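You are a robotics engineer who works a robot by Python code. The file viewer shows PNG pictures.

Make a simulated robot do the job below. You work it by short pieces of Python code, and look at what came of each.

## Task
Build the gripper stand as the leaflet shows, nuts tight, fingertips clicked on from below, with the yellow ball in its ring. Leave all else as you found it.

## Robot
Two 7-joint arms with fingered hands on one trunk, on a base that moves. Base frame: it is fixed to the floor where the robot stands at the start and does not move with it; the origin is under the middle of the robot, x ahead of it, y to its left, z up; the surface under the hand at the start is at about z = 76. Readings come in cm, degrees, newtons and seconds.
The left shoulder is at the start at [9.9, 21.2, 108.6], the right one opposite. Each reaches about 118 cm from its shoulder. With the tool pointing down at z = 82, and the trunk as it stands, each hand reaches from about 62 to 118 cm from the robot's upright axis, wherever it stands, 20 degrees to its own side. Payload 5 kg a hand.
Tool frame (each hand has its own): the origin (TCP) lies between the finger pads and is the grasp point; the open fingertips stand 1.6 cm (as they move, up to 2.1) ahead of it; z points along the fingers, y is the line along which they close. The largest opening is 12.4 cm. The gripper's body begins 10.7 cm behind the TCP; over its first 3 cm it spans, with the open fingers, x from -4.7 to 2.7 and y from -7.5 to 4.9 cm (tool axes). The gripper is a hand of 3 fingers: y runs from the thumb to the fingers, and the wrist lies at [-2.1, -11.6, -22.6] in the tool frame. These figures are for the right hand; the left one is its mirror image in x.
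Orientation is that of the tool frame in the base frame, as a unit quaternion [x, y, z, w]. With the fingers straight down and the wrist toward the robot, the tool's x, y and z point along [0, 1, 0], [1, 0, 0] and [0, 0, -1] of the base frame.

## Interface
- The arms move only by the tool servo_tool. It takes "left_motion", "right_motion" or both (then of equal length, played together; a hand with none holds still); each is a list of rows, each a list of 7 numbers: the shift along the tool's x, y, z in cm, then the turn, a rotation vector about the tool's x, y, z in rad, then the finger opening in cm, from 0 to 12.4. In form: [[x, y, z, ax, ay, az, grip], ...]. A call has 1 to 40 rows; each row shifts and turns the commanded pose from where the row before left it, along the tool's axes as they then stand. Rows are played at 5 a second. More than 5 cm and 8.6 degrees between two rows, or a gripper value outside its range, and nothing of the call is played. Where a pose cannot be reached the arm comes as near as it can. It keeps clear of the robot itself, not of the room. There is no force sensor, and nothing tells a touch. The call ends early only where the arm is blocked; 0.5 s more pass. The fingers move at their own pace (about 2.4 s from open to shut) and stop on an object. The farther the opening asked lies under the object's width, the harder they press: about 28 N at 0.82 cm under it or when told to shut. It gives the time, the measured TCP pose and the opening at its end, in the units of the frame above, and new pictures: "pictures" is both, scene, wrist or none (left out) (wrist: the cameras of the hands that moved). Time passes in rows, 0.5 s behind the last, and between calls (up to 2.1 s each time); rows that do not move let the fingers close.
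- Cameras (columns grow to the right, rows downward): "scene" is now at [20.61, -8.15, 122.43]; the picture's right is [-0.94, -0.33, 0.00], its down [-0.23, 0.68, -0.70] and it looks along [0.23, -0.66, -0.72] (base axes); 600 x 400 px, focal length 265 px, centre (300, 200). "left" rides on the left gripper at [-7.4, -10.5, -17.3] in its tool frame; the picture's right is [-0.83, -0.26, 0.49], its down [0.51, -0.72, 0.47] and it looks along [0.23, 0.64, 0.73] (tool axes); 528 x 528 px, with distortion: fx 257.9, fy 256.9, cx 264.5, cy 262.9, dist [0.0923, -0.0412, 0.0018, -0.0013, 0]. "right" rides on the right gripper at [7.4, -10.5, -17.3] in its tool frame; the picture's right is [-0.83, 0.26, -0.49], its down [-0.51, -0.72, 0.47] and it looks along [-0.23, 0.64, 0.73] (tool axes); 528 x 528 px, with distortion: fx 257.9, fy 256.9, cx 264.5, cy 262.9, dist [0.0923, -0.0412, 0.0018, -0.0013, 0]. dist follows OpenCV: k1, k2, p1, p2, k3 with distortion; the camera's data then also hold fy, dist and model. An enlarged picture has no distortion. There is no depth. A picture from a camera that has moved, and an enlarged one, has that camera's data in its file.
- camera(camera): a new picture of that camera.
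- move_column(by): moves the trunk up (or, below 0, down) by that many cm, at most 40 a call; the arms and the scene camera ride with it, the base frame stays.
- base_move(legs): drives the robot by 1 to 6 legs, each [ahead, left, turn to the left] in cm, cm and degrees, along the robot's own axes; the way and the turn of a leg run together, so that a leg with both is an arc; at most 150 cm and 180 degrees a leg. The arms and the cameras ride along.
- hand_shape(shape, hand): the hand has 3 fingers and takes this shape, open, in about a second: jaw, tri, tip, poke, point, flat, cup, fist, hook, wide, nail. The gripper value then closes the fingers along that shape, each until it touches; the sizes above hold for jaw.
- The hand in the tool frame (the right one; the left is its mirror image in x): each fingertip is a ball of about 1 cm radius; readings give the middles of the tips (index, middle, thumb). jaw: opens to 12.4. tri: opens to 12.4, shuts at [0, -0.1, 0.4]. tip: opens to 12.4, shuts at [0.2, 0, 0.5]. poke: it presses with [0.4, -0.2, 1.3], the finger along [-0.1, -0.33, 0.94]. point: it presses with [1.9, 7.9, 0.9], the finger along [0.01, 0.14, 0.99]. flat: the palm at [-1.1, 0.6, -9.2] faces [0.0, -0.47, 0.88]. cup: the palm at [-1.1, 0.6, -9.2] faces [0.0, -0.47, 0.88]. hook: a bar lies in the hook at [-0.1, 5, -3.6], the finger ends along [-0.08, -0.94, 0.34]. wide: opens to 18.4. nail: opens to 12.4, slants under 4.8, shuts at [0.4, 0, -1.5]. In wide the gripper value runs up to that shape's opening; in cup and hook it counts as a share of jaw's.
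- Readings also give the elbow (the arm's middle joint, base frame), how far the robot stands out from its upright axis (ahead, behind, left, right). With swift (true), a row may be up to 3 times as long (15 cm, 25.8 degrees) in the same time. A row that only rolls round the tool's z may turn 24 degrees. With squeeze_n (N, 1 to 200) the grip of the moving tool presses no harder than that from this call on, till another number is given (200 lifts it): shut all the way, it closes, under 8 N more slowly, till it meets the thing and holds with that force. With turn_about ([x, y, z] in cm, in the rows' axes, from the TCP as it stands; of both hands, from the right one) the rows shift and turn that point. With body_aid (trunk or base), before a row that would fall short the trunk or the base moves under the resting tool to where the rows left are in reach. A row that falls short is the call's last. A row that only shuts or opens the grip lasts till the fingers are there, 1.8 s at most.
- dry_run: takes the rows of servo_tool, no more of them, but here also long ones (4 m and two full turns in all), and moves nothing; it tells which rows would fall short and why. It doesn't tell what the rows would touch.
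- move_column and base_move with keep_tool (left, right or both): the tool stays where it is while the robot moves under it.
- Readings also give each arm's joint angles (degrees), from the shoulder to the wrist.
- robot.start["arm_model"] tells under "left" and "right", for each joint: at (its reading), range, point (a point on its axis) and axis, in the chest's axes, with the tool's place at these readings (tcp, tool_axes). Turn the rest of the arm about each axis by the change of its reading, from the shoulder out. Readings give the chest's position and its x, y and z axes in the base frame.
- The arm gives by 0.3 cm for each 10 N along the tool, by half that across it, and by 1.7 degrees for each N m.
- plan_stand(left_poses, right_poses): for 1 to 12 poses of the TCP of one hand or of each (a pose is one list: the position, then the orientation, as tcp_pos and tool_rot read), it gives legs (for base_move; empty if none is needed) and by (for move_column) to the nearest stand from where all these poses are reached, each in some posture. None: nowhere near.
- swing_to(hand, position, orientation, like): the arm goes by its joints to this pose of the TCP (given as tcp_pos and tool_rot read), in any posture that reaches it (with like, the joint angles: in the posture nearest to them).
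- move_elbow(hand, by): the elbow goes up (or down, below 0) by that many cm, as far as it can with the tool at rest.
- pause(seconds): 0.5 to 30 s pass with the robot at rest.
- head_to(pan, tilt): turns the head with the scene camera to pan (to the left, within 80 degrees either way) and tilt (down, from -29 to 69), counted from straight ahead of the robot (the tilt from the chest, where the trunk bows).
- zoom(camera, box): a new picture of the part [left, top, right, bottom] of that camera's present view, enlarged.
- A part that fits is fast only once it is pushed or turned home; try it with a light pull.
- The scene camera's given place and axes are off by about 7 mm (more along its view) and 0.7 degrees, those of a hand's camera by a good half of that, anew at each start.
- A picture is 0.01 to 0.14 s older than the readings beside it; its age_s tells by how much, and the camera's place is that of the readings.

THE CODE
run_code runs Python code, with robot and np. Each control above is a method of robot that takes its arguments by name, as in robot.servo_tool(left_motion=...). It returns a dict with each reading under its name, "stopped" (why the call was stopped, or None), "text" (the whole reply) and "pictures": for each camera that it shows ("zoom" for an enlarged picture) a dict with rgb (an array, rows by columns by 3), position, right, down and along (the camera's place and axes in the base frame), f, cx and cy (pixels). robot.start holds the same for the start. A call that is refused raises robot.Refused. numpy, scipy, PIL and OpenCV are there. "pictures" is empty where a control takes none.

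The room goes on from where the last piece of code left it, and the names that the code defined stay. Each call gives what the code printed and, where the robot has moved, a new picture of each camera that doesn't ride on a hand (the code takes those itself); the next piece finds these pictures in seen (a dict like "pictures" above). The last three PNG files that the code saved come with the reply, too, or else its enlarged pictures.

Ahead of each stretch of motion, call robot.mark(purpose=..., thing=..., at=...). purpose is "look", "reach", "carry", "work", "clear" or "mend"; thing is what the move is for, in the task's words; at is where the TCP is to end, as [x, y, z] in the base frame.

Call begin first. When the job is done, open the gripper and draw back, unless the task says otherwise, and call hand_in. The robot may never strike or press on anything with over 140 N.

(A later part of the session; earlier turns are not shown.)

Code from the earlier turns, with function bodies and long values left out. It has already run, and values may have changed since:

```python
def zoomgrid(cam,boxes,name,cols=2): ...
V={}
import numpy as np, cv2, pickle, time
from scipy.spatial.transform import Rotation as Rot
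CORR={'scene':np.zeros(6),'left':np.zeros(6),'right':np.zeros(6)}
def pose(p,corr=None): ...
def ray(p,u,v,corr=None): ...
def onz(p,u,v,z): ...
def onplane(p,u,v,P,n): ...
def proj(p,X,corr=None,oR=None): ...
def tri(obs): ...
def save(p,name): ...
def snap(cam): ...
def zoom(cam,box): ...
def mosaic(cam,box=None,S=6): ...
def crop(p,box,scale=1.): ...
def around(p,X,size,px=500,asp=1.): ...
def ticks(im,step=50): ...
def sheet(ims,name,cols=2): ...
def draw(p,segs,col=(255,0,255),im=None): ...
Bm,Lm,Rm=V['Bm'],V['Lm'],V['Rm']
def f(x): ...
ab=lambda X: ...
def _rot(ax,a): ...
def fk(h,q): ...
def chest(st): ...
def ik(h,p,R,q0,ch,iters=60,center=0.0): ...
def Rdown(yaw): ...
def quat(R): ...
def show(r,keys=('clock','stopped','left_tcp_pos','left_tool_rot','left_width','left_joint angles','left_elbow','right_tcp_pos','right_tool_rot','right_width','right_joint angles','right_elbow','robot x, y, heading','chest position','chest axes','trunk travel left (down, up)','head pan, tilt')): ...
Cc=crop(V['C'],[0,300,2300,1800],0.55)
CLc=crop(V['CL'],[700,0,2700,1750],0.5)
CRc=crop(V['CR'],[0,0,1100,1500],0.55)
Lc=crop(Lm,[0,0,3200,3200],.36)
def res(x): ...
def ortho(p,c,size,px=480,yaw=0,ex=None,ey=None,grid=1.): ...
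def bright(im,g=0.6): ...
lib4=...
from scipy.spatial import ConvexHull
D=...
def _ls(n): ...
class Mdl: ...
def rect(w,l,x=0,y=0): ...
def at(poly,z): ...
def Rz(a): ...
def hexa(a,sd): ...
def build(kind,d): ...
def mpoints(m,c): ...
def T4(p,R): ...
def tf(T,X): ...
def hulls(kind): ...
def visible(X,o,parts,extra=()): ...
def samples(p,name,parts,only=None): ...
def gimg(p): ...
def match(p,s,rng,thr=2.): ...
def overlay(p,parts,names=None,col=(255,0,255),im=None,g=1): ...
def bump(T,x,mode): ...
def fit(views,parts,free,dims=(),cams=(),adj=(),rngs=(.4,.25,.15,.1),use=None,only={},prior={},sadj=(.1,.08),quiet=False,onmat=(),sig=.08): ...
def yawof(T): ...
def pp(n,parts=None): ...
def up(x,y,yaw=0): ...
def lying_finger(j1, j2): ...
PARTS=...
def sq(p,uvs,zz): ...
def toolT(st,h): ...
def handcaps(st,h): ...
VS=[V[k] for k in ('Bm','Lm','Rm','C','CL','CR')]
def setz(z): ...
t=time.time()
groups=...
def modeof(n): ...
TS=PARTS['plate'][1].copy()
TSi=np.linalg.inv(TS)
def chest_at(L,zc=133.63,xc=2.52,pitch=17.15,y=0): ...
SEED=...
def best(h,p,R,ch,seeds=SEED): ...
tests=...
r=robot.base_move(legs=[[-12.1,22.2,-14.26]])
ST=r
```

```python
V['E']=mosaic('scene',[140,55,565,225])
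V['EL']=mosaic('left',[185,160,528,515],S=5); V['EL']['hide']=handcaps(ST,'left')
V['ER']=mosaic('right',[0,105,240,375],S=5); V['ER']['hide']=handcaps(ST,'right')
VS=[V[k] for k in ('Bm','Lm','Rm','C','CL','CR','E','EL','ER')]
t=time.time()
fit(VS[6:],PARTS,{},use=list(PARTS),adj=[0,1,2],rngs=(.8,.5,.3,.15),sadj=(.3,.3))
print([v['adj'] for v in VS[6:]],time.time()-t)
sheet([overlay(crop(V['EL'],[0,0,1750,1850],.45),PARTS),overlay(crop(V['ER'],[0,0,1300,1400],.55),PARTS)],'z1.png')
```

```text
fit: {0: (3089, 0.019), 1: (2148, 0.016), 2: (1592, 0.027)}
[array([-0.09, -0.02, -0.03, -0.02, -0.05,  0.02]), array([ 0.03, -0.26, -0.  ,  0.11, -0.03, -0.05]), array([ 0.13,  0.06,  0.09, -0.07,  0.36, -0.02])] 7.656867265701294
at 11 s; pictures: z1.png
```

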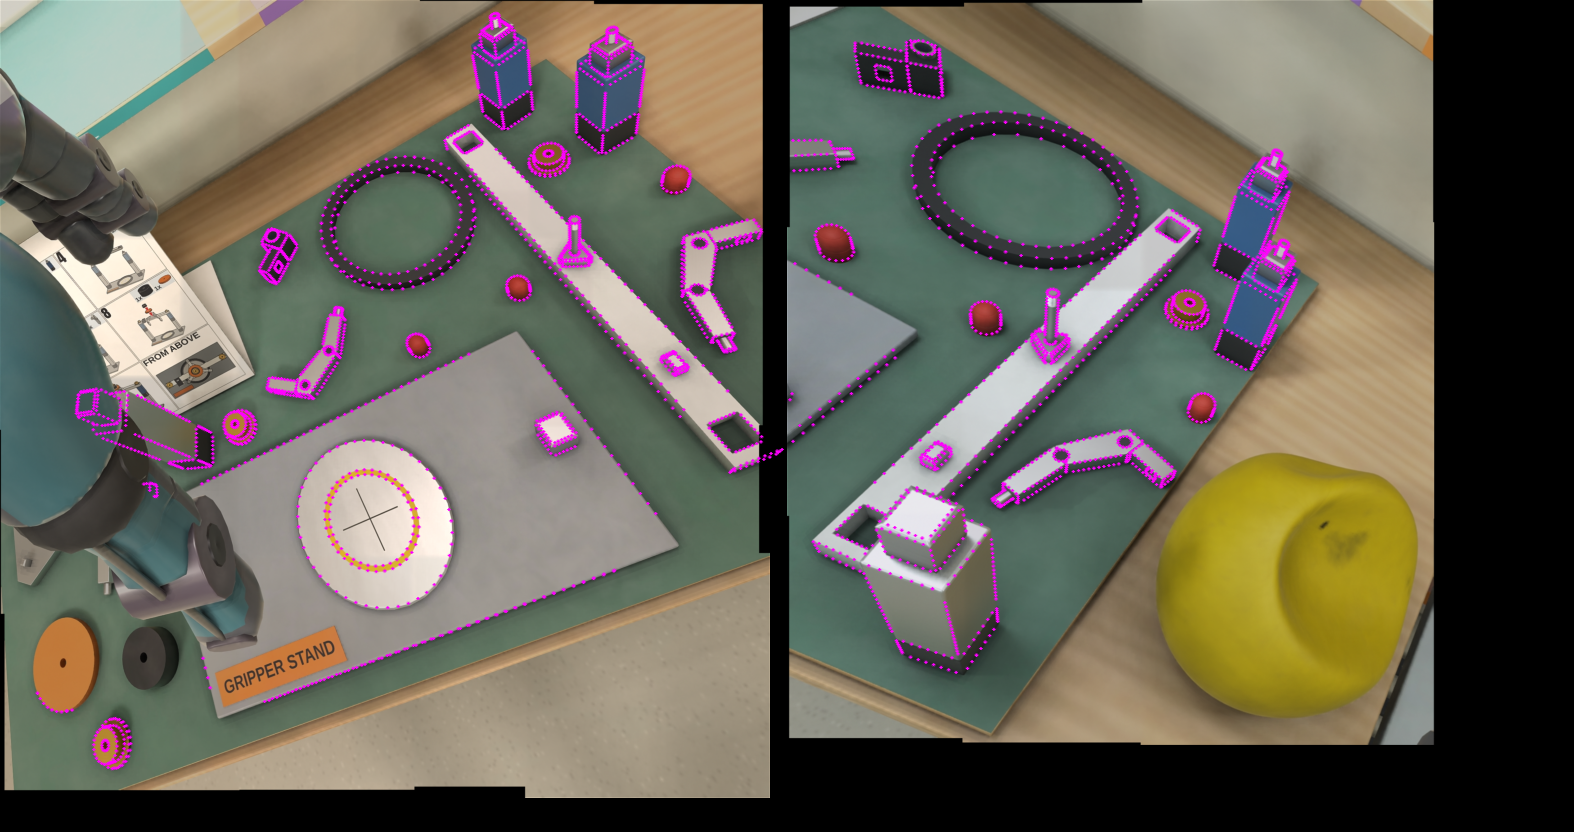

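```python
t=time.time()
o=fit(VS,PARTS,{n:modeof(n) for n in PARTS},dims=['zmat'],onmat=list(PARTS),cams=['scene','left','right'],adj=range(9),rngs=(.2,.12,.1))
print(time.time()-t,D['zmat'],o['d','zmat'])
for c in CORR: print(c,CORR[c],o['c',c][1])
for v in VS: print(v['adj'])
pp('plate')
for ns,ds in groups:
    o=fit(VS,PARTS,{n:modeof(n) for n in ns},dims=ds.split(),rngs=(.12,.1),quiet=True)
    print({k:round(D[k],2) for k in ds.split()})
```

```text
fit: {0: (2993, 0.013), 1: (1240, 0.015), 2: (365, 0.029), 3: (3094, 0.015), 4: (1638, 0.013), 5: (805, 0.018), 6: (3092, 0.017), 7: (2156, 0.016), 8: (1587, 0.023)}
18.27679181098938 77.28491738152901 (array([77.28]), array([0.19]))
scene [-0.15 -0.44 -0.22 -0.32  0.63 -0.34] [0.16 0.14 0.21 0.05 0.07 0.11]
left [0.43 0.1  0.37 0.2  0.27 0.12] [0.14 0.14 0.2  0.07 0.07 0.09]
right [ 0.03 -0.22 -0.48 -0.36 -0.13 -0.13] [0.15 0.15 0.22 0.08 0.07 0.09]
[ 0.04  0.   -0.01 -0.01  0.01  0.  ]
[-0.    0.08 -0.02 -0.    0.01  0.01]
[ 0.11  0.03  0.02  0.02  0.02 -0.05]
[ 0.01  0.02  0.02 -0.01 -0.   -0.  ]
[-0.05 -0.03 -0.05 -0.06  0.03  0.  ]
[-0.04 -0.04  0.05  0.03  0.    0.04]
[-0.02 -0.    0.01 -0.    0.    0.  ]
[ 0.   -0.11 -0.    0.03 -0.05 -0.04]
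[-0.04  0.05 -0.02 -0.05  0.03  0.01]
plate [43.74 13.14 77.28] yaw -14.43 up [0.0, 0.0, 1.0]
{'pl_w': 20.98, 'pl_l': 44.0, 'pl_h': 1.15, 'span': 19.01, 'peg': 2.38, 'peg_h': 4.16, 'disc_r': 7.52, 'disc_h': 0.64, 'yel0': 4.13, 'yel1': 4.59, 'bm_w': 3.58, 'bm_l': 42.42, 'bm_h': 2.44, 'bm_hole': 2.5, 'boss_a': 1.4, 'boss_s': 0.93, 'boss_h': 1.34, 'rod_r': 0.39, 'rod_h': 7.95, 'cp_y': 12.77, 'cp_w': 1.02, 'cp_l': 1.52, 'cp_h': 1.38}
{'post': 3.91, 'grey_h': 18.98, 'band': 4.27, 'gpeg_h': 4.07, 'blue_h': 11.63, 'bband': 4.26, 'bpeg_h': 3.01, 'stud_h': 1.85, 'stud_r': 0.37}
{'ring_o': 9.11, 'ring_i': 7.77, 'ring_h': 1.55, 'nut_fr': 2.0, 'nut_fh': 0.37, 'nut_r': 1.47, 'nut_h': 1.75, 'nut_hole': 0.42, 'or_r': 4.4, 'or_h': 0.98, 'or_hole': 0.43, 'sp_r': 2.69, 'sp_h': 2.78}
{'hub_a': 6.0, 'hub_s': 4.01, 'hub_h': 1.35, 'hh_a': 1.43, 'hh_s': 0.99, 'hp_r': 3.7, 'hp_l': 0.79, 'hp_w': 0.78, 'hp_h': 1.33, 'tip_r': 1.05, 'tip_c': 1.84}
{'f_t': 1.71, 'f_0': -1.25, 'f_k': 2.34, 'f_h': 1.39, 'f_oc': 4.11, 'f_ic': 0.3, 'f_oe': 6.43, 'f_oed': 3.81, 'f_ie': 4.66, 'f_ied': 4.32, 'f_oo': 6.34, 'f_io': 4.83, 'f_end': 8.56, 'f_j1': 3.37, 'f_j1d': -0.32, 'f_j2': 5.5, 'f_j2d': 4.07, 'f_jr': 0.54, 'pin_x': 5.58, 'pin_r': 0.44, 'pin_l': 1.08}
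{'c_w': 3.49, 'c_1': 1.78, 'c_0': -1.82, 'c_t': 1.39, 'c_b': 2.45, 'c_d': 1.71, 'c_lr': 0.9, 'c_ll': 0.63, 'c_lx': -3.11, 'c_lz': -0.27}
at 11 s; pictures: none, as the robot has not moved
```

```python
TS=PARTS['plate'][1].copy(); TS[2,3]=0; TSi=np.linalg.inv(TS); YS=yawof(TS); Ea=TS[:3,0].copy(); Eb=TS[:3,1].copy()
def S(a,b,z): return tf(TS,[a,b,z])
def toS(X): return tf(TSi,X)
E0=snap('scene'); L0=snap('left'); R0=snap('right')
Clow=crop(V['C'],[0,0,2729,1859],1/6)
LEAF=dict(br=onz(Cc,601,284,77.3),bl=onz(Cc,233,179,77.3),back=onz(Cc,663,155,77.3),tr=tri([(E0,307,19),(CLc,254,187)])[0])
for k,v in LEAF.items(): print(k,toS(v))
print('shelf',toS(tri([(Lc,409,273),(CLc,463,63),(L0,296,163)])[0]),toS(tri([(Lc,441,314),(CLc,470,77),(L0,301,171)])[0]),toS(tri([(CRc,357,146),(R0,742-528,105)])[0]))
lib5=r'''
CMD={}; GRIP={}; LOG=[]
def TD(p,yaw): return T4(p,Rdown(yaw))
def interp(A,B,t):
    r=Rot.from_matrix(B[:3,:3]@A[:3,:3].T).as_rotvec()
    return T4(A[:3,3]+t*(B[:3,3]-A[:3,3]),Rot.from_rotvec(t*r).as_matrix()@A[:3,:3])
def shift(T,d): T=T.copy(); T[:3,3]+=np.array(d,float); return T
def dz(T,z): return shift(T,[0,0,z])
def angle(A,B): return np.degrees(Rot.from_matrix(B[:3,:3]@A[:3,:3].T).magnitude())
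def path(h,wps,T0=None,g0=None,stretch=1.,smooth=True):
    """wps: (T, cm a row, grip or None[, deg a row]); gives poses and grips, row by row"""
    A=CMD[h] if T0 is None else T0; g=GRIP[h] if g0 is None else g0; segs=[]; t=0
    for w in wps:
        B,v=w[0],w[1]; g=g if len(w)<3 or w[2] is None else w[2]; wv=w[3] if len(w)>3 else 7.5
        dt=max(np.linalg.norm(B[:3,3]-A[:3,3])/v,angle(A,B)/wv,1e-3)*stretch; segs.append((t,dt,A,B,g)); t+=dt; A=B
    n=max(1,int(np.ceil(t-1e-6))); P=[segs[0][2]]; G=[]
    for i in range(1,n+1):
        u=t*i/n; s=[x for x in segs if x[0]<u][-1]; P.append(interp(s[2],s[3],min(1,(u-s[0])/s[1]))); G.append(s[4])
    if smooth:
        Q=[P[0]]+P+[P[-1],P[-1]]; out=[]
        for i in range(1,len(Q)-1): out.append(interp(interp(Q[i-1],Q[i+1],.5),Q[i],.5))
        return out,[G[0]]+G+[G[-1]]
    return P[1:],G
def torows(T,P,G):
    rows=[]
    for B,g in zip(P,G):
        d=np.linalg.inv(T)@B; rows.append([float(x) for x in np.r_[d[:3,3],Rot.from_matrix(d[:3,:3]).as_rotvec(),g]]); T=B
    return rows
def plan(left=None,right=None,**k):
    W={h:w for h,w in (('left',left),('right',right)) if w is not None}
    PL={h:path(h,w,**k) for h,w in W.items()}; n=max(len(p[0]) for p in PL.values())
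    for h,(P,G) in PL.items(): P+=[P[-1]]*(n-len(P)); G+=[G[-1]]*(n-len(G))
    return PL
def dry(PL):
    n=len(list(PL.values())[0][0]); idx=sorted(set(np.linspace(0,n-1,min(n,40)).round().astype(int)))
    r=robot.dry_run(**{h+'_motion':torows(CMD[h],[P[i] for i in idx],[G[i] for i in idx]) for h,(P,G) in PL.items()})
    print(n,'rows;','; '.join(l for l in r['text'].split('\n') if 'fingertips' not in l))
HELD={}
def sync(r,K=.35):
    global ST
    ST=r
    for h in ('left','right'):
        M=toolT(r,h); CMD[h]=interp(CMD[h],M,K) if h in CMD else M
def carry_parts():
    for h,(n,G) in HELD.items(): PARTS[n]=(PARTS[n][0],CMD[h]@G)
def play(PL,K=.3,**kw):
    global ST
    n=len(list(PL.values())[0][0]); k=int(np.ceil(n/40)); cuts=np.linspace(0,n,k+1).round().astype(int)
    for a,b in zip(cuts[:-1],cuts[1:]):
        r=robot.servo_tool(**{h+'_motion':torows(CMD[h],P[a:b],G[a:b]) for h,(P,G) in PL.items()},**kw); ST=r
        for h,(P,G) in PL.items(): CMD[h]=P[b-1]; GRIP[h]=G[b-1]
        if r['stopped']:
            print('STOPPED',r['stopped']); print(r['text'][:600]); sync(r,1.); break
    for h in PL:
        M=toolT(r,h); e=M[:3,3]-CMD[h][:3,3]; er=np.degrees(Rot.from_matrix(M[:3,:3]@CMD[h][:3,:3].T).as_rotvec())
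        print(h,'t',r['clock'],'at',toS(M[:3,3]),'off',TS[:3,:3].T@e,TS[:3,:3].T@er,'w',r[h+'_width'],'q',np.round(r[h+'_joint angles']).astype(int).tolist(),'elb',toS(r[h+'_elbow']).round())
        if K: CMD[h]=interp(CMD[h],M,K)
        LOG.append((h,r[h+'_shape'],r[h+'_width'],r[h+'_fingertips']))
    carry_parts(); return r
def grip(left=None,right=None,n=1,K=0,**kw):
    return play({h:([CMD[h]]*n,[g]*n) for h,g in (('left',left),('right',right)) if g is not None},K=K,**kw)
def handballs(h,T,g):
    m=1 if h=='right' else -1; y=g/2+1; B=[]
    def cap(a,b,r,tag):
        a=np.array(a,float); b=np.array(b,float)
        for c in np.linspace(a,b,max(2,int(np.linalg.norm(b-a)/r*1.5)+1)): B.append((*c,r,tag))
    for x0,x1 in ((.85,1.2),(-1.6,-1.5)):
        t=[m*x0,y,.6]; mid=[m*(x0+x1)/2,3.0+.62*y,-3.8]; cap(t,mid,1.05,0); cap(mid,[m*x1,3.6,-9],1.3,1)
    t=[0,-y,.5]; mid=[0,-2.9-.55*y,-4.8]; cap(t,mid,1.1,0); cap(mid,[0,-4.6,-11],1.8,1)
    cap([-m*.8,1.6,-12.3],[-m*1.,-5,-16],3.5,2); cap([-m*1.5,-7,-17.5],[-m*2.1,-11.6,-22.6],5,3); cap([-m*2.1,-11.6,-22.6],[-m*2.1,-12,-23],6.5,3)
    cap([0,-10,-20],[m*7.6,-11.2,-18.2],1.9,4)
    B=np.array(B); return tf(T,B[:,:3]),B[:,3],B[:,4]
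OBST={}
def dist_to(X,name):
    if name in PARTS:
        kind,T=PARTS[name]; Xl=tf(np.linalg.inv(T),X); return np.min([(Xl@e[:,:3].T+e[:,3]).max(1) for e in hulls(kind)],0)
    e=OBST[name]; return (X@e[:,:3].T+e[:,3]).max(1)
def heldpts(n):
    return np.vstack(build(PARTS[n][0],D).E)
def clear(PL,skip=(),lim=2.5):
    for h,(P,G) in PL.items():
        res={}; held=HELD.get(h); hp=heldpts(held[0]) if held else None
        for i,(T,g) in enumerate(zip(P,G)):
            w=max(g,ST[h+'_width']) if held else g
            X,r,tag=handballs(h,T,w)
            if held: Y=tf(T@held[1],hp); X=np.vstack([X,Y]); r=np.r_[r,np.zeros(len(Y))]; tag=np.r_[tag,np.full(len(Y),9)]
            for n in list(PARTS)+list(OBST):
                if n in skip or (held and n==held[0]): continue
                if n in PARTS and np.linalg.norm(PARTS[n][1][:3,3]-T[:3,3])>60: continue
                d=dist_to(X,n)-r
                for grp,sel in (('',tag<9),('+held',tag==9)):
                    if sel.any():
                        j=np.nonzero(sel)[0][d[sel].argmin()]
                        if d[j]<res.get(n+grp,(lim,))[0]: res[n+grp]=(round(float(d[j]),1),i,int(tag[j]))
            o='left' if h=='right' else 'right'; To,go=(PL[o][0][i],PL[o][1][i]) if o in PL else (CMD[o],GRIP[o])
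            Xo,ro,_=handballs(o,To,go); d=(np.linalg.norm(X[:,None]-Xo,axis=2)-r[:,None]-ro)[tag<9].min()
            if d<res.get('otherhand',(lim+2,))[0]: res['otherhand']=(round(float(d),1),i)
        print(h,'near (cm,row,where):',res)
def follow(PL):
    """my own guess of the joints along the way"""
    for h,(P,G) in PL.items():
        q=np.array(ST[h+'_joint angles'],float); ch=chest(ST); mm=99; me=0
        for T in P: q,e,m,J=ik(h,T[:3,3],T[:3,:3],q,ch,14,.3); mm=min(mm,m); me=max(me,e)
        print(h,'guess q',q.round(),'margin %.0f err %.2f'%(m,me),'elbow',toS(J[3]).round())
def check(PL,**k): dry(PL); clear(PL,**k)
'''
open('lib5.py','w').write(lib5); exec(lib5)
sync(ST,1.); GRIP.update(left=12.4,right=12.4)
```

```text
br [20.37  6.28 77.3 ]
bl [20.17 48.55 77.3 ]
back [39.56  6.21 77.3 ]
tr [ 34.91   6.09 103.88]
shelf [ 30.32 -15.37 115.01] [ 30.21 -15.4  113.38] [ 29.51 -40.81 114.03]
at 11 s; pictures: none, as the robot has not moved
```

```python
print(tri([(Lc,409,273),(CLc,463,63)]),tri([(Lc,441,314),(CLc,470,77)]))
for o in ([(Lc,409,273),(CLc,463,63)],[(Lc,441,314),(CLc,470,77)],[(CRc,360,120),(V['A'],220+868/3,40+182/3)],[(CRc,357,146),(V['A'],220+857/3,40+213/3)]): X,e=tri(o); print(toS(X),e)
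def box_S(a0,a1,b0,b1,z0,z1): return ConvexHull([S(a,b,z) for a in (a0,a1) for b in (b0,b1) for z in (z0,z1)]).equations
OBST['shelf']=box_S(30,52,-70,70,113.2,115.2)
OBST['wall']=box_S(48,60,-90,90,70,200)
OBST['leaflet']=ConvexHull([S(a,b,z) for b in (6,48.7) for a,z in ((20,77.3),(39.6,77.3),(34.7,104.1),(35.5,104))]).equations
OBST['table']=box_S(-15,48,-70,50,70,D['zmat'])
segs=[[S(30.2,-70,z),S(30.2,-40,z),S(30.2,-15,z),S(30.2,20,z),S(30.2,60,z)] for z in (113.4,115)]
dense=lambda s,n=20:np.vstack([np.linspace(a,b,n) for a,b in zip(s[:-1],s[1:])])
sheet([draw(p,[dense(s) for s in segs]) for p in (L0,R0,V['A'])],'z1.png',3)
# ball silhouettes from the sharp views
def ballmask(p):
    hsv=cv2.cvtColor(np.asarray(p['rgb']).astype(np.uint8),cv2.COLOR_RGB2HSV); m=((hsv[...,0]>21)&(hsv[...,0]<36)&(hsv[...,1]>150)).astype(np.uint8)
    m=cv2.morphologyEx(m,cv2.MORPH_OPEN,np.ones((3,3))); n,lab,stt,_=cv2.connectedComponentsWithStats(m); k=1+stt[1:,4].argmax()
    cs,_=cv2.findContours((lab==k).astype(np.uint8),cv2.RETR_EXTERNAL,cv2.CHAIN_APPROX_NONE); out=np.zeros_like(m); cv2.drawContours(out,cs,-1,1,-1); return out
BV=[V['E'],V['ER'],V['C']]
sheet([cv2.resize(ballmask(p)*255,None,fx=.2,fy=.2)[...,None].repeat(3,2) for p in BV],'z2.png',3)
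g=np.mgrid[-12:20:.5,-72:-42:.5,77:102:.5].reshape(3,-1).T; Xg=tf(TS,g); ins=np.ones(len(g),bool)
for p in BV[:2]:
    m=ballmask(p); U=proj(p,Xg).astype(int); ok=(U[:,0]>=0)&(U[:,0]<m.shape[1])&(U[:,1]>=0)&(U[:,1]<m.shape[0]); v=np.zeros(len(g),bool); v[ok]=m[U[ok,1],U[ok,0]]>0; ins&=v
print(g[ins].min(0),g[ins].max(0),g[ins].mean(0))
```

```text
(array([ 68.87,  -9.39, 115.01]), [0.0, 0.0]) (array([ 68.98,  -9.35, 113.45]), [0.01, 0.01])
[ 29.95 -15.55 115.01] [0.0, 0.0]
[ 30.06 -15.49 113.45] [0.01, 0.01]
[ 29.98 -40.47 114.86] [0.05, 0.05]
[ 29.91 -40.58 113.44] [0.07, 0.07]
[ -9.  -69.5  77. ] [ 19.5 -47.5 101.5] [  4.44 -57.88  85.43]
at 11 s; pictures: z1.png, z2.png
```

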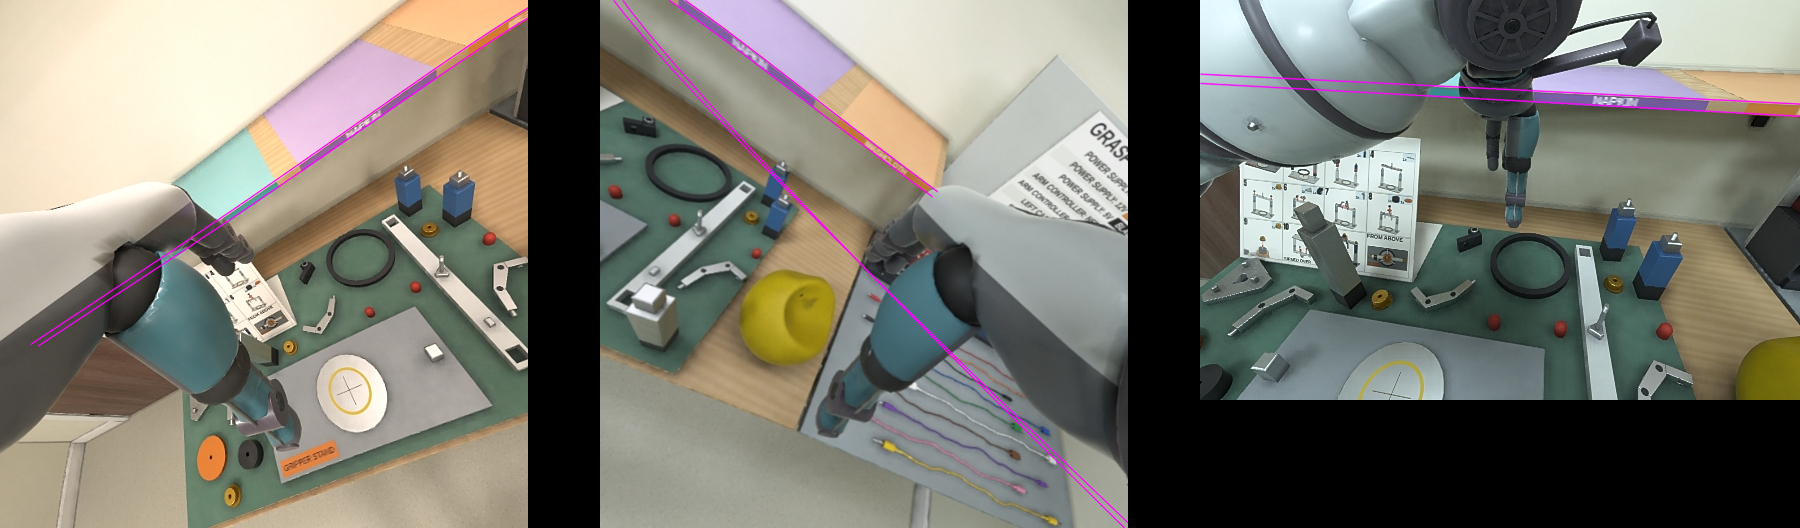

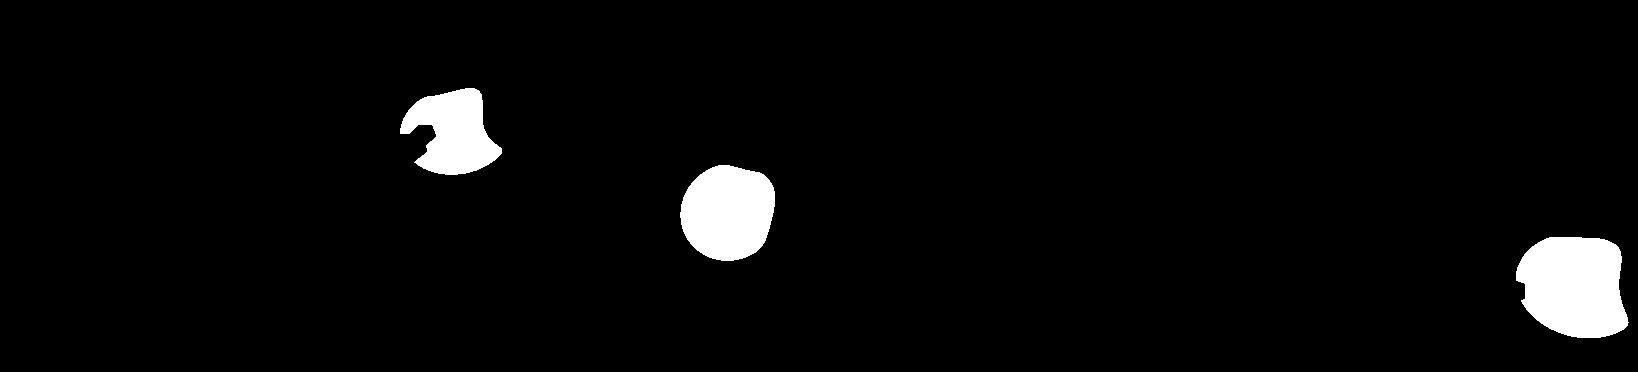

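```python
sp=np.random.RandomState(0).randn(200,3); sp/=np.linalg.norm(sp,axis=1)[:,None]
OBST['ball']=ConvexHull(S(4.4,-58,86)+10.8*sp).equations
def postgrasp(h,n,z,k=0):
    T=PARTS[n][1]; G=TD([*T[:2,3],z],yawof(T)+k); return shift(G,G[:3,0]*(.3 if h=='right' else -.3))
GL=postgrasp('left','grey1',93.5); GR=postgrasp('right','grey2',93.5)
PL=plan(left=[(dz(GL,12),4,7.5),(dz(GL,3),3),(GL,1.5)],right=[(dz(GR,12),3.5,7.5),(dz(GR,3),3),(GR,1.5)])
check(PL); follow(PL)
```

```text
16 rows; every row is in reach
left near (cm,row,where): {'grey1': (1.6, 15, 1)}
right near (cm,row,where): {'grey2': (1.6, 15, 1)}
left guess q [ 87.  48. -84. 100.  51. -55.  43.] margin 44 err 0.00 elbow [-25.  55. 122.]
right guess q [-23. 102.   9. 129.  36. -39.  71.] margin 15 err 0.00 elbow [-48. -68. 139.]
at 11 s; pictures: scene
```

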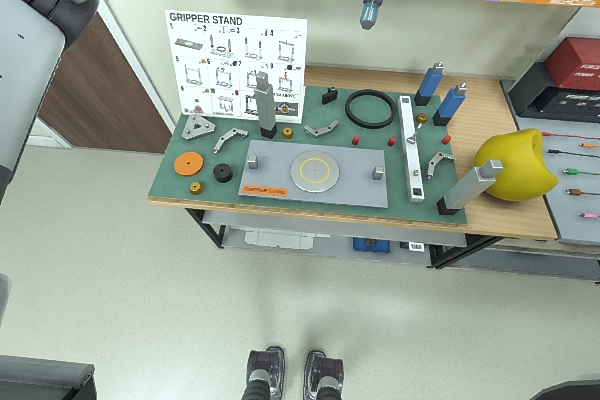

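```python
robot.mark(purpose="reach", thing="the two grey posts", at=GR[:3,3].round(1).tolist())
r=play(PL); print(r['left_fingertips'],r['right_fingertips'],r['chest position'])
sheet([overlay(dict(snap(c)),PARTS,['grey1','grey2','plate']) for c in ('left','right')],'z1.png')
```

```text
left t 14.6 at [14.87 16.   93.5 ] off [ 0.29 -0.17  0.  ] [-0.16  0.17 -0.24] w 7.52 q [81, 46, -75, 100, 50, -58, 39] elb [-26.  54. 118.]
right t 14.6 at [ -8.81 -38.66  93.52] off [-0.16  0.1   0.02] [-0.28  0.2  -0.01] w 7.52 q [8, 50, 8, 129, 42, -76, 21] elb [-59. -58. 103.]
[[-0.81, 4.64, 0.47], [1.51, 4.7, 0.47], [0.0, -4.76, 0.44]] [[0.83, 4.68, 0.53], [-1.5, 4.6, 0.57], [0.04, -4.83, 0.35]] [-14.03, 28.29, 133.48]
at 15 s; pictures: scene, z1.png
```

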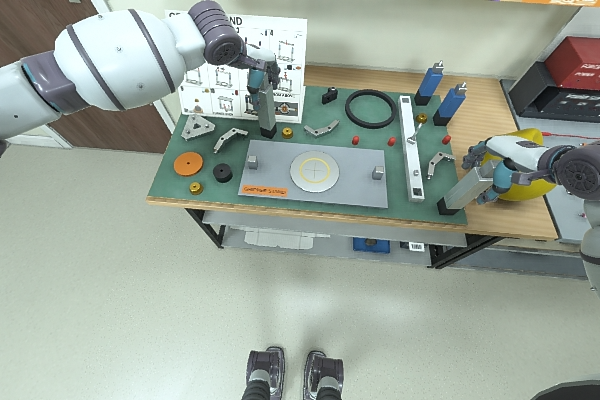

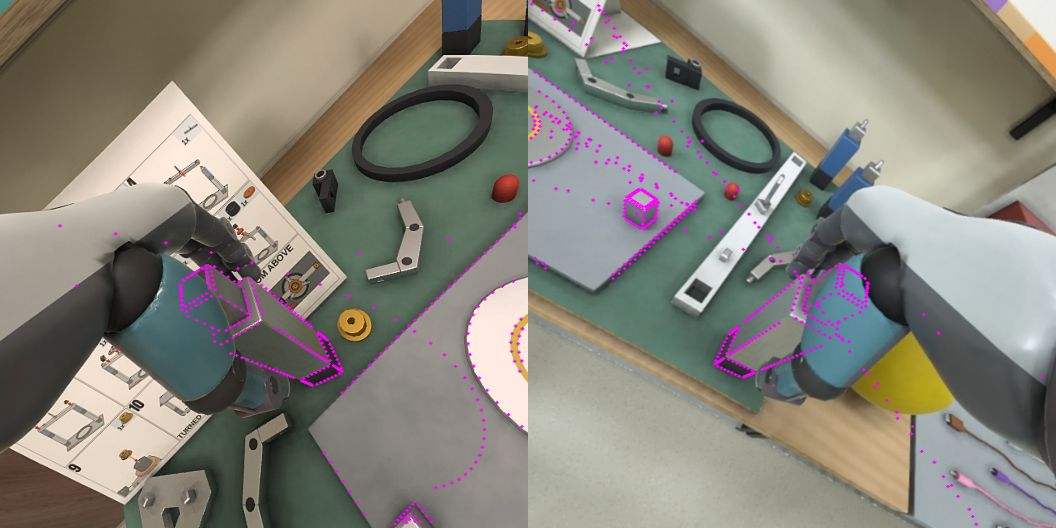

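```python
lib6=r'''
def look(cam,pts=None,m=12,S=5,box=None):
    p=snap(cam)
    if box is None:
        q=dict(p); q['dist']=None; U=proj(q,np.array(pts,float).reshape(-1,3)); W,H=(600,400) if cam=='scene' else (528,528)
        U=np.clip(U,[0,0],[W,H]); box=[*(U.min(0)-m),*(U.max(0)+m)]
    v=mosaic(cam,box,S if cam!='scene' else 6); v['hide']=handcaps(ST,'left')+handcaps(ST,'right'); v['st']=ST
    v['hide']=[c for c in v['hide'] if np.linalg.norm(c[1]-v['position'])>c[2]+1 ]
    return v
def ptsof(*ns): return np.vstack([tf(PARTS[n][1],heldpts(n)) for n in ns])
def truetool(v):
    """pose of the hand that carries the camera of v, by the fitted view"""
    h=v['cam']; m=1 if h=='right' else -1
    o,R=pose(v); c=CORR[h]; R=R@Rot.from_rotvec(np.radians(c[3:6])).as_matrix().T; o=o-R@c[:3]
    return T4(o,R)@np.linalg.inv(CAMT[h])
def diff(A,B):
    """B less A, in the stand's axes: cm and degrees"""
    Rs=TS[:3,:3]; return np.r_[Rs.T@(B[:3,3]-A[:3,3]),Rs.T@np.degrees(Rot.from_matrix(B[:3,:3]@A[:3,:3].T).as_rotvec())]
def fkT(st,h,ch=None):
    c,Rc=ch or chest(st); p,R,_,_=fk(h,st[h+'_joint angles']); U,_,Wt=np.linalg.svd(Rc); Rc=U@Wt; return T4(Rc@p+c,Rc@R)
'''
open('lib6.py','w').write(lib6); exec(lib6)
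lib4=lib4.replace("dep=(X-o)@R[:,2]; ok=dep>2;","dep=(X-o)@R[:,2]; ok=(dep>2)&(dep>.5*np.linalg.norm(X-o,axis=1));")
_D=dict(D); exec(lib4); D.update(_D); open('lib4.py','w').write(lib4)
V['FL']=look('left',box=[230,70,528,528],S=4); V['FR']=look('right',box=[0,40,370,400],S=4)
fit([V['FL'],V['FR']],PARTS,{},use=list(PARTS),adj=[0,1],rngs=(.4,.25,.15,.1),sadj=(.3,.3))
print(V['FL']['adj'],V['FR']['adj'])
# nominal camera mounts: given figures, with the axes averaged from the readings
CAMT={}
for h,sg in (('left',-1),('right',1)):
    L=[np.linalg.inv(toolT(s,h))@T4(*pose({k:v[k] for k in ('position','right','down','along','cam')},np.zeros(6))) for v,s in ([(V['Lm'],robot.start),(V['FL'],ST)] if h=='left' else [(V['Rm'],robot.start),(V['FR'],ST)])]
    print(h,[l[:3,3] for l in L]); print(np.round(L[0][:3,:3].T,4).tolist(),np.round(L[1][:3,:3].T,4).tolist())
    CAMT[h]=T4([sg*7.4,-10.5,-17.3],interp(L[0],L[1],.5)[:3,:3])
for h,v,G in (('left',V['FL'],GL),('right',V['FR'],GR)): print(h,'vision',diff(G,truetool(v)),'reading',diff(G,toolT(ST,h)),'fk',diff(G,fkT(ST,h)))
```

```text
fit: {0: (971, 0.017), 1: (1729, 0.018)}
[-0.06 -0.1  -0.13  0.03 -0.04  0.13] [-0.03 -0.07  0.06  0.14  0.06 -0.05]
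left [array([ -7.24, -10.4 , -17.28]), array([ -7.09, -10.46, -17.32])]
[[-0.8302, -0.261, 0.4926], [0.5069, -0.7211, 0.4723], [0.232, 0.6418, 0.731]] [[-0.8306, -0.262, 0.4913], [0.5071, -0.7205, 0.473], [0.2301, 0.642, 0.7314]]
right [array([  7.27, -10.62, -17.5 ]), array([  7.29, -10.4 , -17.32])]
[[-0.8291, 0.2637, -0.493], [-0.5087, -0.7217, 0.4695], [-0.232, 0.64, 0.7325]] [[-0.8301, 0.2624, -0.492], [-0.507, -0.7224, 0.4701], [-0.232, 0.6397, 0.7328]]
left vision [ 0.4   0.02 -0.11 -0.16  0.15 -0.15] reading [ 0.29 -0.17  0.   -0.16  0.17 -0.24] fk [ 0.24 -0.19 -0.09 -0.25  0.08 -0.24]
right vision [-0.1  -0.05  0.07 -0.12  0.3  -0.1 ] reading [-0.16  0.1   0.02 -0.28  0.2  -0.01] fk [-0.19  0.11 -0.08 -0.25  0.26 -0.04]
at 15 s; pictures: 320_zoom.png, 321_zoom.png, 322_zoom.png
```

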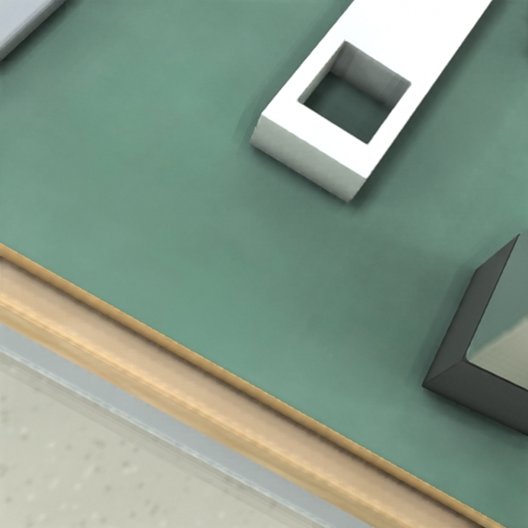

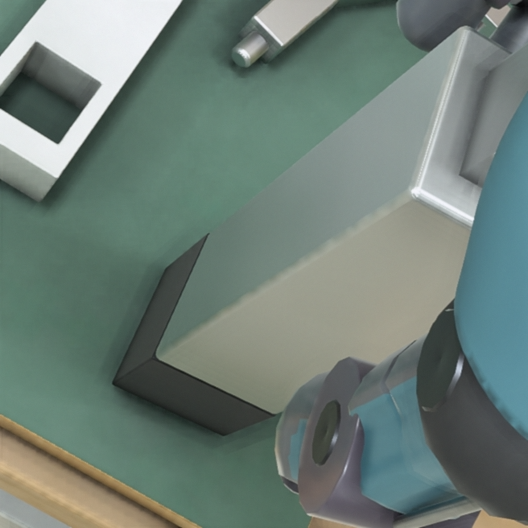

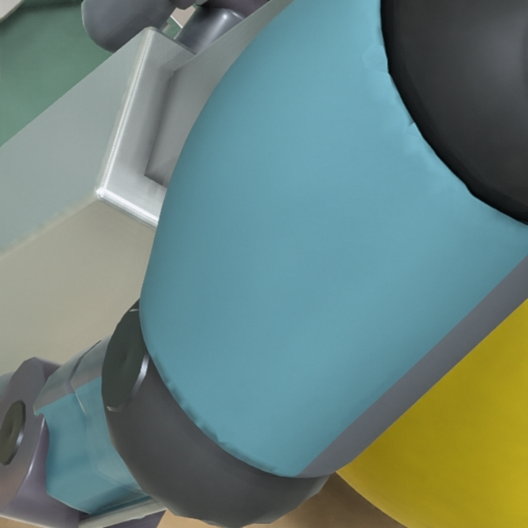

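```python
def blank(): save(np.zeros((4,4,3)),'z0.png')
CMD['left']=interp(truetool(V['FL']),toolT(ST,'left'),.5); CMD['right']=interp(truetool(V['FR']),toolT(ST,'right'),.5)
r=play({'left':([GL]*6,[3.0]*6),'right':([GR]*6,[3.0]*6)},K=0); print(r['left_fingertips'],r['right_fingertips'])
sheet([zoom('left',[200,220,380,400]),zoom('right',[150,220,330,400])],'z1.png')
```

```text
left t 16.3 at [14.52 16.17 93.55] off [-0.06 -0.    0.05] [ 0.15 -0.33  0.11] w 3.52 q [82, 47, -76, 101, 49, -58, 40] elb [-26.  54. 119.]
right t 16.3 at [ -8.57 -38.75  93.53] off [0.08 0.01 0.03] [ 0.21 -0.29 -0.01] w 3.42 q [7, 50, 8, 129, 42, -75, 21] elb [-59. -58. 102.]
[[-0.75, 2.6, 0.51], [1.56, 2.74, 0.39], [-0.12, -2.74, 0.31]] [[0.81, 2.57, 0.56], [-1.61, 2.6, 0.49], [0.03, -2.91, 0.28]]
at 16 s; pictures: scene, z1.png
```

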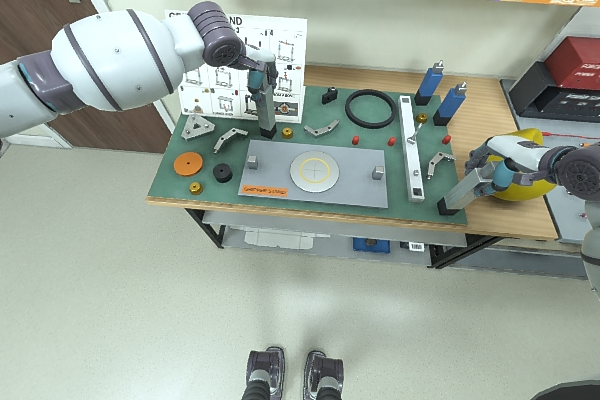

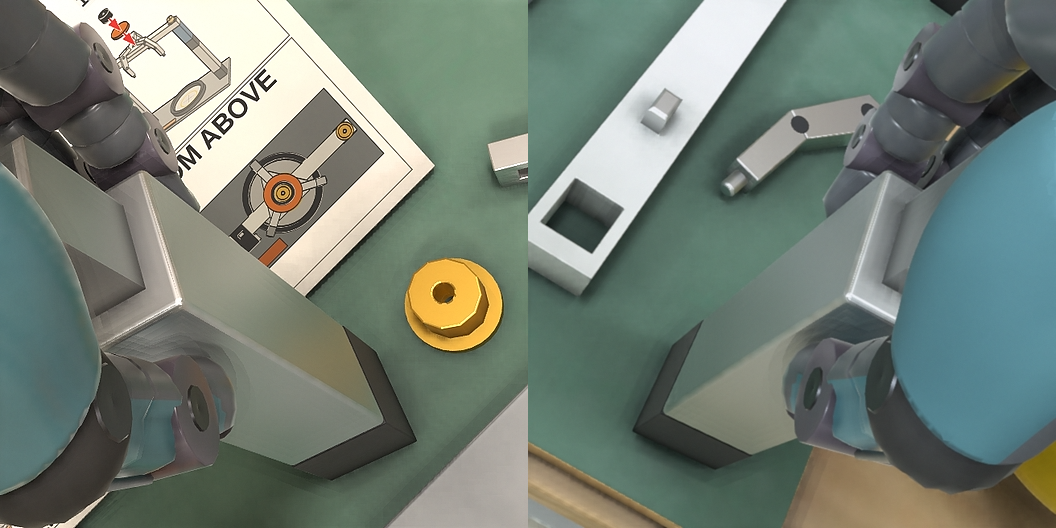

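```python
def hold(h,n): HELD[h]=(n,np.linalg.inv(CMD[h])@PARTS[n][1])
def toolfor(h,Tpart): return Tpart@np.linalg.inv(HELD[h][1])
def on(n,p,yaw=0): return PARTS[n][1]@T4(p,Rz(yaw))
hold('left','grey1'); hold('right','grey2')
D['span']=19.0
TGT=dict(grey1=lambda:on('plate',[0,19,D['pl_h']]),grey2=lambda:on('plate',[0,-19,D['pl_h']]))
HL=toolfor('left',dz(TGT['grey1'](),5.9)); HR=toolfor('right',dz(TGT['grey2'](),5.9))
PL=plan(left=[(dz(GL,3),1.5),(shift(dz(GL,9.5),-2*Ea),2.5),(dz(HL,3),2.5),(HL,1.2)],right=[(dz(GR,3),1.5),(shift(dz(GR,9.5),1.5*Eb),2.5),(dz(HR,3),3),(HR,1.2)])
clear(PL)
robot.mark(purpose="carry", thing="the two grey posts, onto the plate's pegs", at=toolfor('right',TGT['grey2']())[:3,3].round(1).tolist())
r=play(PL)
sheet([overlay(snap(c),PARTS,['grey1','grey2','plate']) for c in ('left','right')],'z1.png')
```

```text
left near (cm,row,where): {'plate+held': (1.7, 0, 9), 'nut2+held': (1.9, 1, 9), 'table+held': (0.4, 0, 9)}
right near (cm,row,where): {'table+held': (0.4, 0, 9), 'plate+held': (1.9, 15, 9)}
left t 20.0 at [ -0.12  18.62 100.46] off [-0.12 -0.08 -0.09] [-0.14 -0.18  0.05] w 3.45 q [81, 58, -74, 128, 41, -79, 70] elb [-32.  61. 121.]
right t 20.0 at [ -0.14 -18.84 100.57] off [-0.14 -0.14  0.02] [ 0.11 -0.23  0.37] w 3.42 q [44, 37, -25, 128, 28, -98, 40] elb [-37. -48. 100.]
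at 20 s; pictures: scene, z1.png
```

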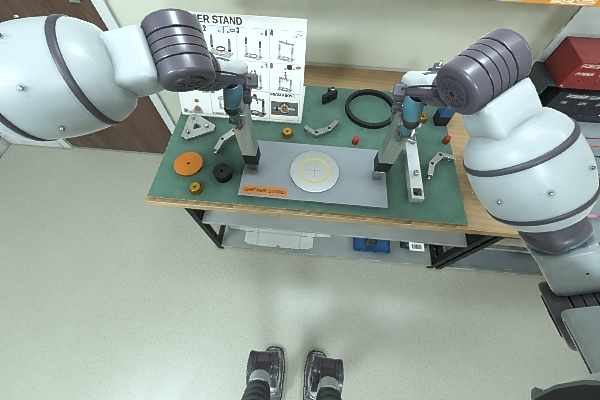

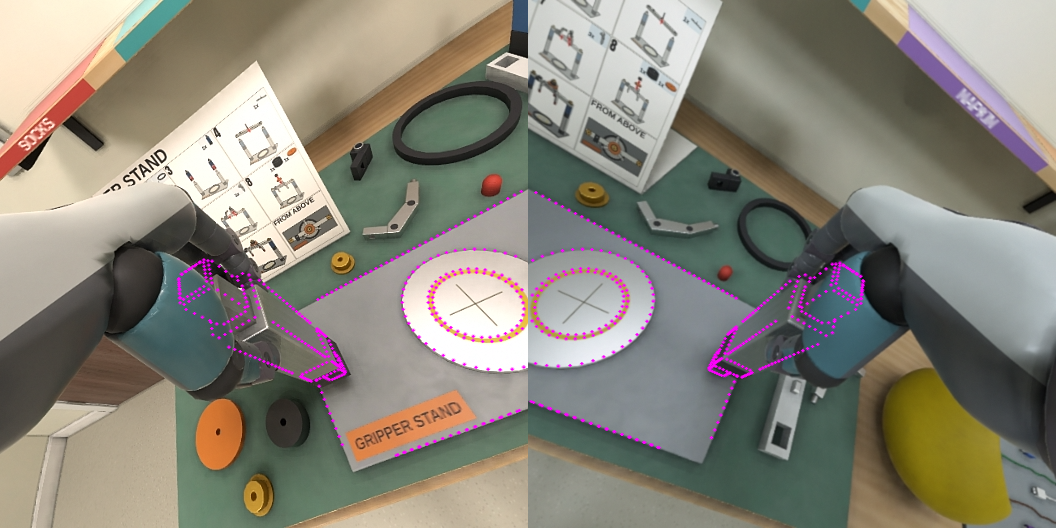

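```python
def register(vs,use=None,rngs=(.45,.25,.15,.1),sadj=(.15,.12)):
    use=use or [n for n in PARTS if n not in [x[0] for x in HELD.values()]]
    fit(vs,PARTS,{},use=use,adj=range(len(vs)),rngs=rngs,sadj=sadj)
    print('adj',[v['adj'] for v in vs])
def views_of(vs,X,size,names=None,px=420,g=.75,name='z1.png',cols=3):
    ims=[]
    for v in vs:
        for x in np.atleast_2d(X):
            q=around(v,x,size,px); q['hide']=v.get('hide',()); ims.append(overlay(q,PARTS,names,g=g))
    sheet(ims,name,cols)
vs=[look('scene',box=[205,85,440,210]),look('left',box=[200,150,528,480],S=4),look('right',box=[0,160,310,480],S=4)]
register(vs); V['G'],V['GL'],V['GR']=vs
for h,n in (('left','grey1'),('right','grey2')):
    T0=PARTS[n][1].copy()
    o=fit(vs,PARTS,{n:'xyzabc'},rngs=(.5,.3,.15,.1),prior={n:[1,1,.3,2,2,3]})
    print(n,'moved',diff(T0,PARTS[n][1]),'sd',o['p',n][1],'\n  vs target',diff(TGT[n](),PARTS[n][1]))
ims=[]
for v,n in ((vs[0],'grey1'),(vs[0],'grey2'),(vs[1],'grey1'),(vs[2],'grey2')):
    q=around(v,tf(PARTS[n][1],[0,0,6]),22,520); ims.append(overlay(q,PARTS,[n,'plate'],g=.7))
sheet(ims,'z1.png')
```

```text
fit: {0: (1505, 0.014), 1: (771, 0.013), 2: (814, 0.013)}
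adj [array([-0.  ,  0.04, -0.  , -0.03,  0.01, -0.01]), array([ 0.07, -0.07, -0.  , -0.04, -0.02,  0.13]), array([ 0.12,  0.02, -0.02,  0.18,  0.05,  0.1 ])]
fit: {0: (82, 0.07), 1: (65, 0.043)}
grey1 moved [ 0.19  0.14  0.26  0.69 -1.91  0.18] sd [0.05 0.03 0.16 0.13 0.41 0.56] 
  vs target [ 0.17  0.1   6.14  0.64 -1.96  0.2 ]
fit: {0: (117, 0.02), 2: (97, 0.015)}
grey2 moved [-0.28  0.3   0.07  0.95 -0.64 -0.32] sd [0.02 0.02 0.06 0.1  0.13 0.32] 
  vs target [-0.3   0.27  5.98  0.98 -0.72 -0.21]
at 20 s; pictures: z1.png
```

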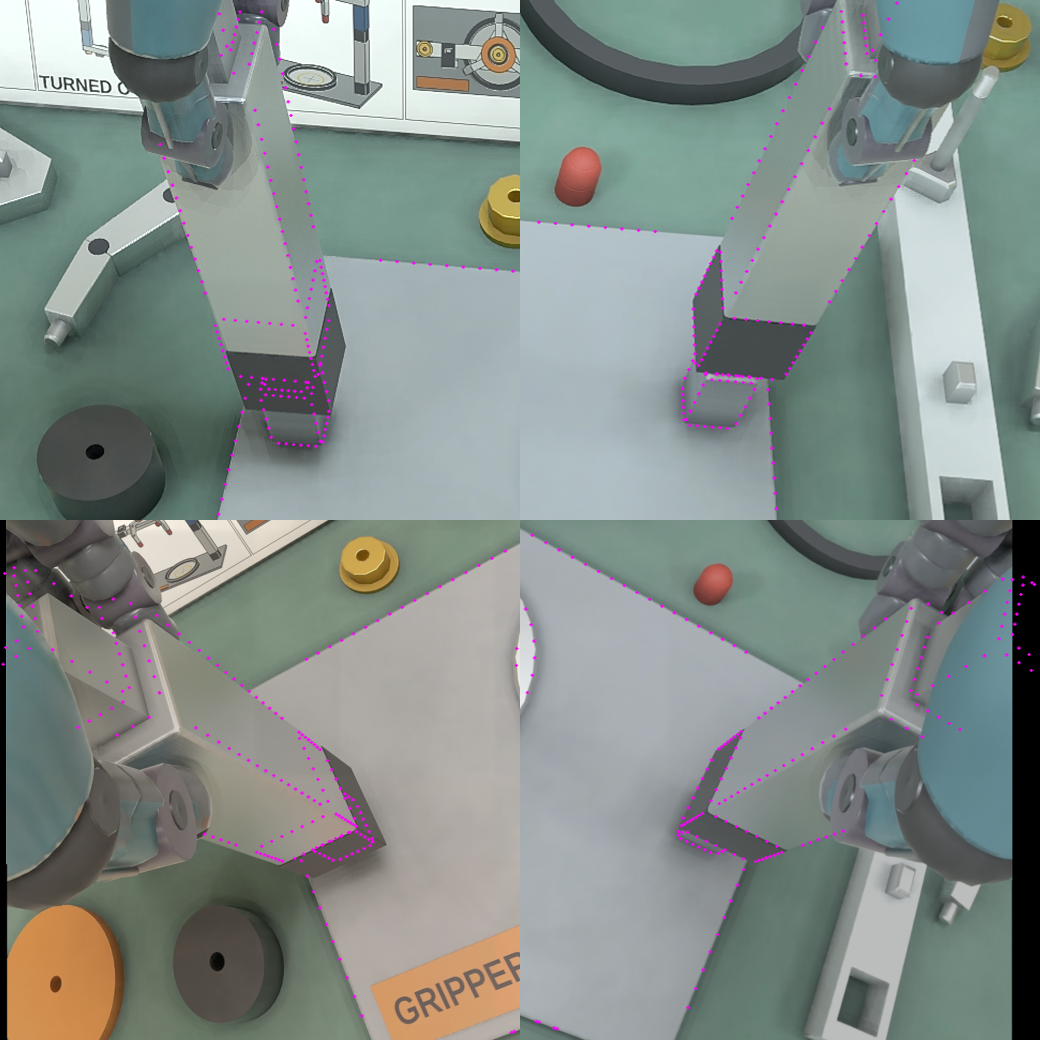

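```python
lib7=r'''
def score(vs,n,only=None):
    a=b=0
    for v in vs:
        if n in v.get('skip',()): continue
        s=match(v,samples(v,n,PARTS,only),.12)
        if len(s['idx']):
            e=np.abs(((s['F']-s['U'])*s['N']).sum(1))*s['dep']/v['f']; a+=(s['ok']*s['w']*np.exp(-.5*(e/.04)**2)).sum(); b+=len(e)
    return a/max(b,1)
def multifit(vs,n,sd,pivot=None,N=14,mode='xyzabc',prior=None,only=None,seed=0,r0=.6):
    kind,T0=PARTS[n]; rs=np.random.RandomState(seed); out=[]; sd=np.array(sd,float); pivot=T0[:3,3] if pivot is None else pivot
    prior={n:prior if prior is not None else [[1,1,.5,3,3,4]['xyzabc'.index(c)] for c in mode]}; on_={n:only} if only else {}
    for i in range(N):
        x=rs.randn(6)*sd*(i>0); R=Rot.from_rotvec(np.radians(x[3:])).as_matrix()
        PARTS[n]=(kind,T4(pivot+R@(T0[:3,3]-pivot)+x[:3],R@T0[:3,:3]))
        try: fit(vs,PARTS,{n:mode},rngs=(r0,r0*.6,r0*.35,.12),prior=prior,quiet=True,only=on_)
        except Exception as e: continue
        out.append((score(vs,n,only),PARTS[n][1].copy()))
    out.sort(key=lambda a:-a[0]); PARTS[n]=(kind,out[0][1]); o=fit(vs,PARTS,{n:mode},rngs=(.15,.1,.1),prior=prior,only=on_)
    print(n,'scores',[round(a[0],2) for a in out[:6]],'moved',diff(T0,PARTS[n][1]),'sd',o['p',n][1])
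'''
open('lib7.py','w').write(lib7); exec(lib7)
t=time.time(); carry_parts()
multifit(vs,'grey1',[.15,.15,.3,1.5,3,1.5],pivot=CMD['left'][:3,3],N=20)
multifit(vs,'grey2',[.15,.15,.2,1,1,1],pivot=CMD['right'][:3,3],N=6); print(time.time()-t)
for n in ('grey1','grey2'): print(n,'vs target',diff(TGT[n](),PARTS[n][1]))
ims=[]
for v,n in ((vs[0],'grey1'),(vs[1],'grey1')):
    q=around(v,tf(PARTS[n][1],[0,0,8]),24,520); ims.append(overlay(q,PARTS,[n,'plate'],g=.7))
sheet(ims,'z1.png')
```

```text
fit: {0: (119, 0.012), 1: (126, 0.013)}
grey1 scores [np.float64(0.65), np.float64(0.65), np.float64(0.59), np.float64(0.58), np.float64(0.58), np.float64(0.58)] moved [-0.61 -0.52 -1.18 -2.06  0.47 -0.36] sd [0.03 0.01 0.05 0.06 0.11 0.3 ]
fit: {0: (117, 0.019), 2: (96, 0.015)}
grey2 scores [np.float64(0.56), np.float64(0.56), np.float64(0.55), np.float64(0.55), np.float64(0.55), np.float64(0.54)] moved [-0.28  0.3   0.08  0.95 -0.66 -0.34] sd [0.02 0.02 0.06 0.1  0.13 0.32]
12.001192331314087
grey1 vs target [-0.63 -0.56  4.7  -2.1   0.42 -0.34]
grey2 vs target [-0.3   0.27  5.99  0.98 -0.73 -0.22]
at 20 s; pictures: z1.png
```

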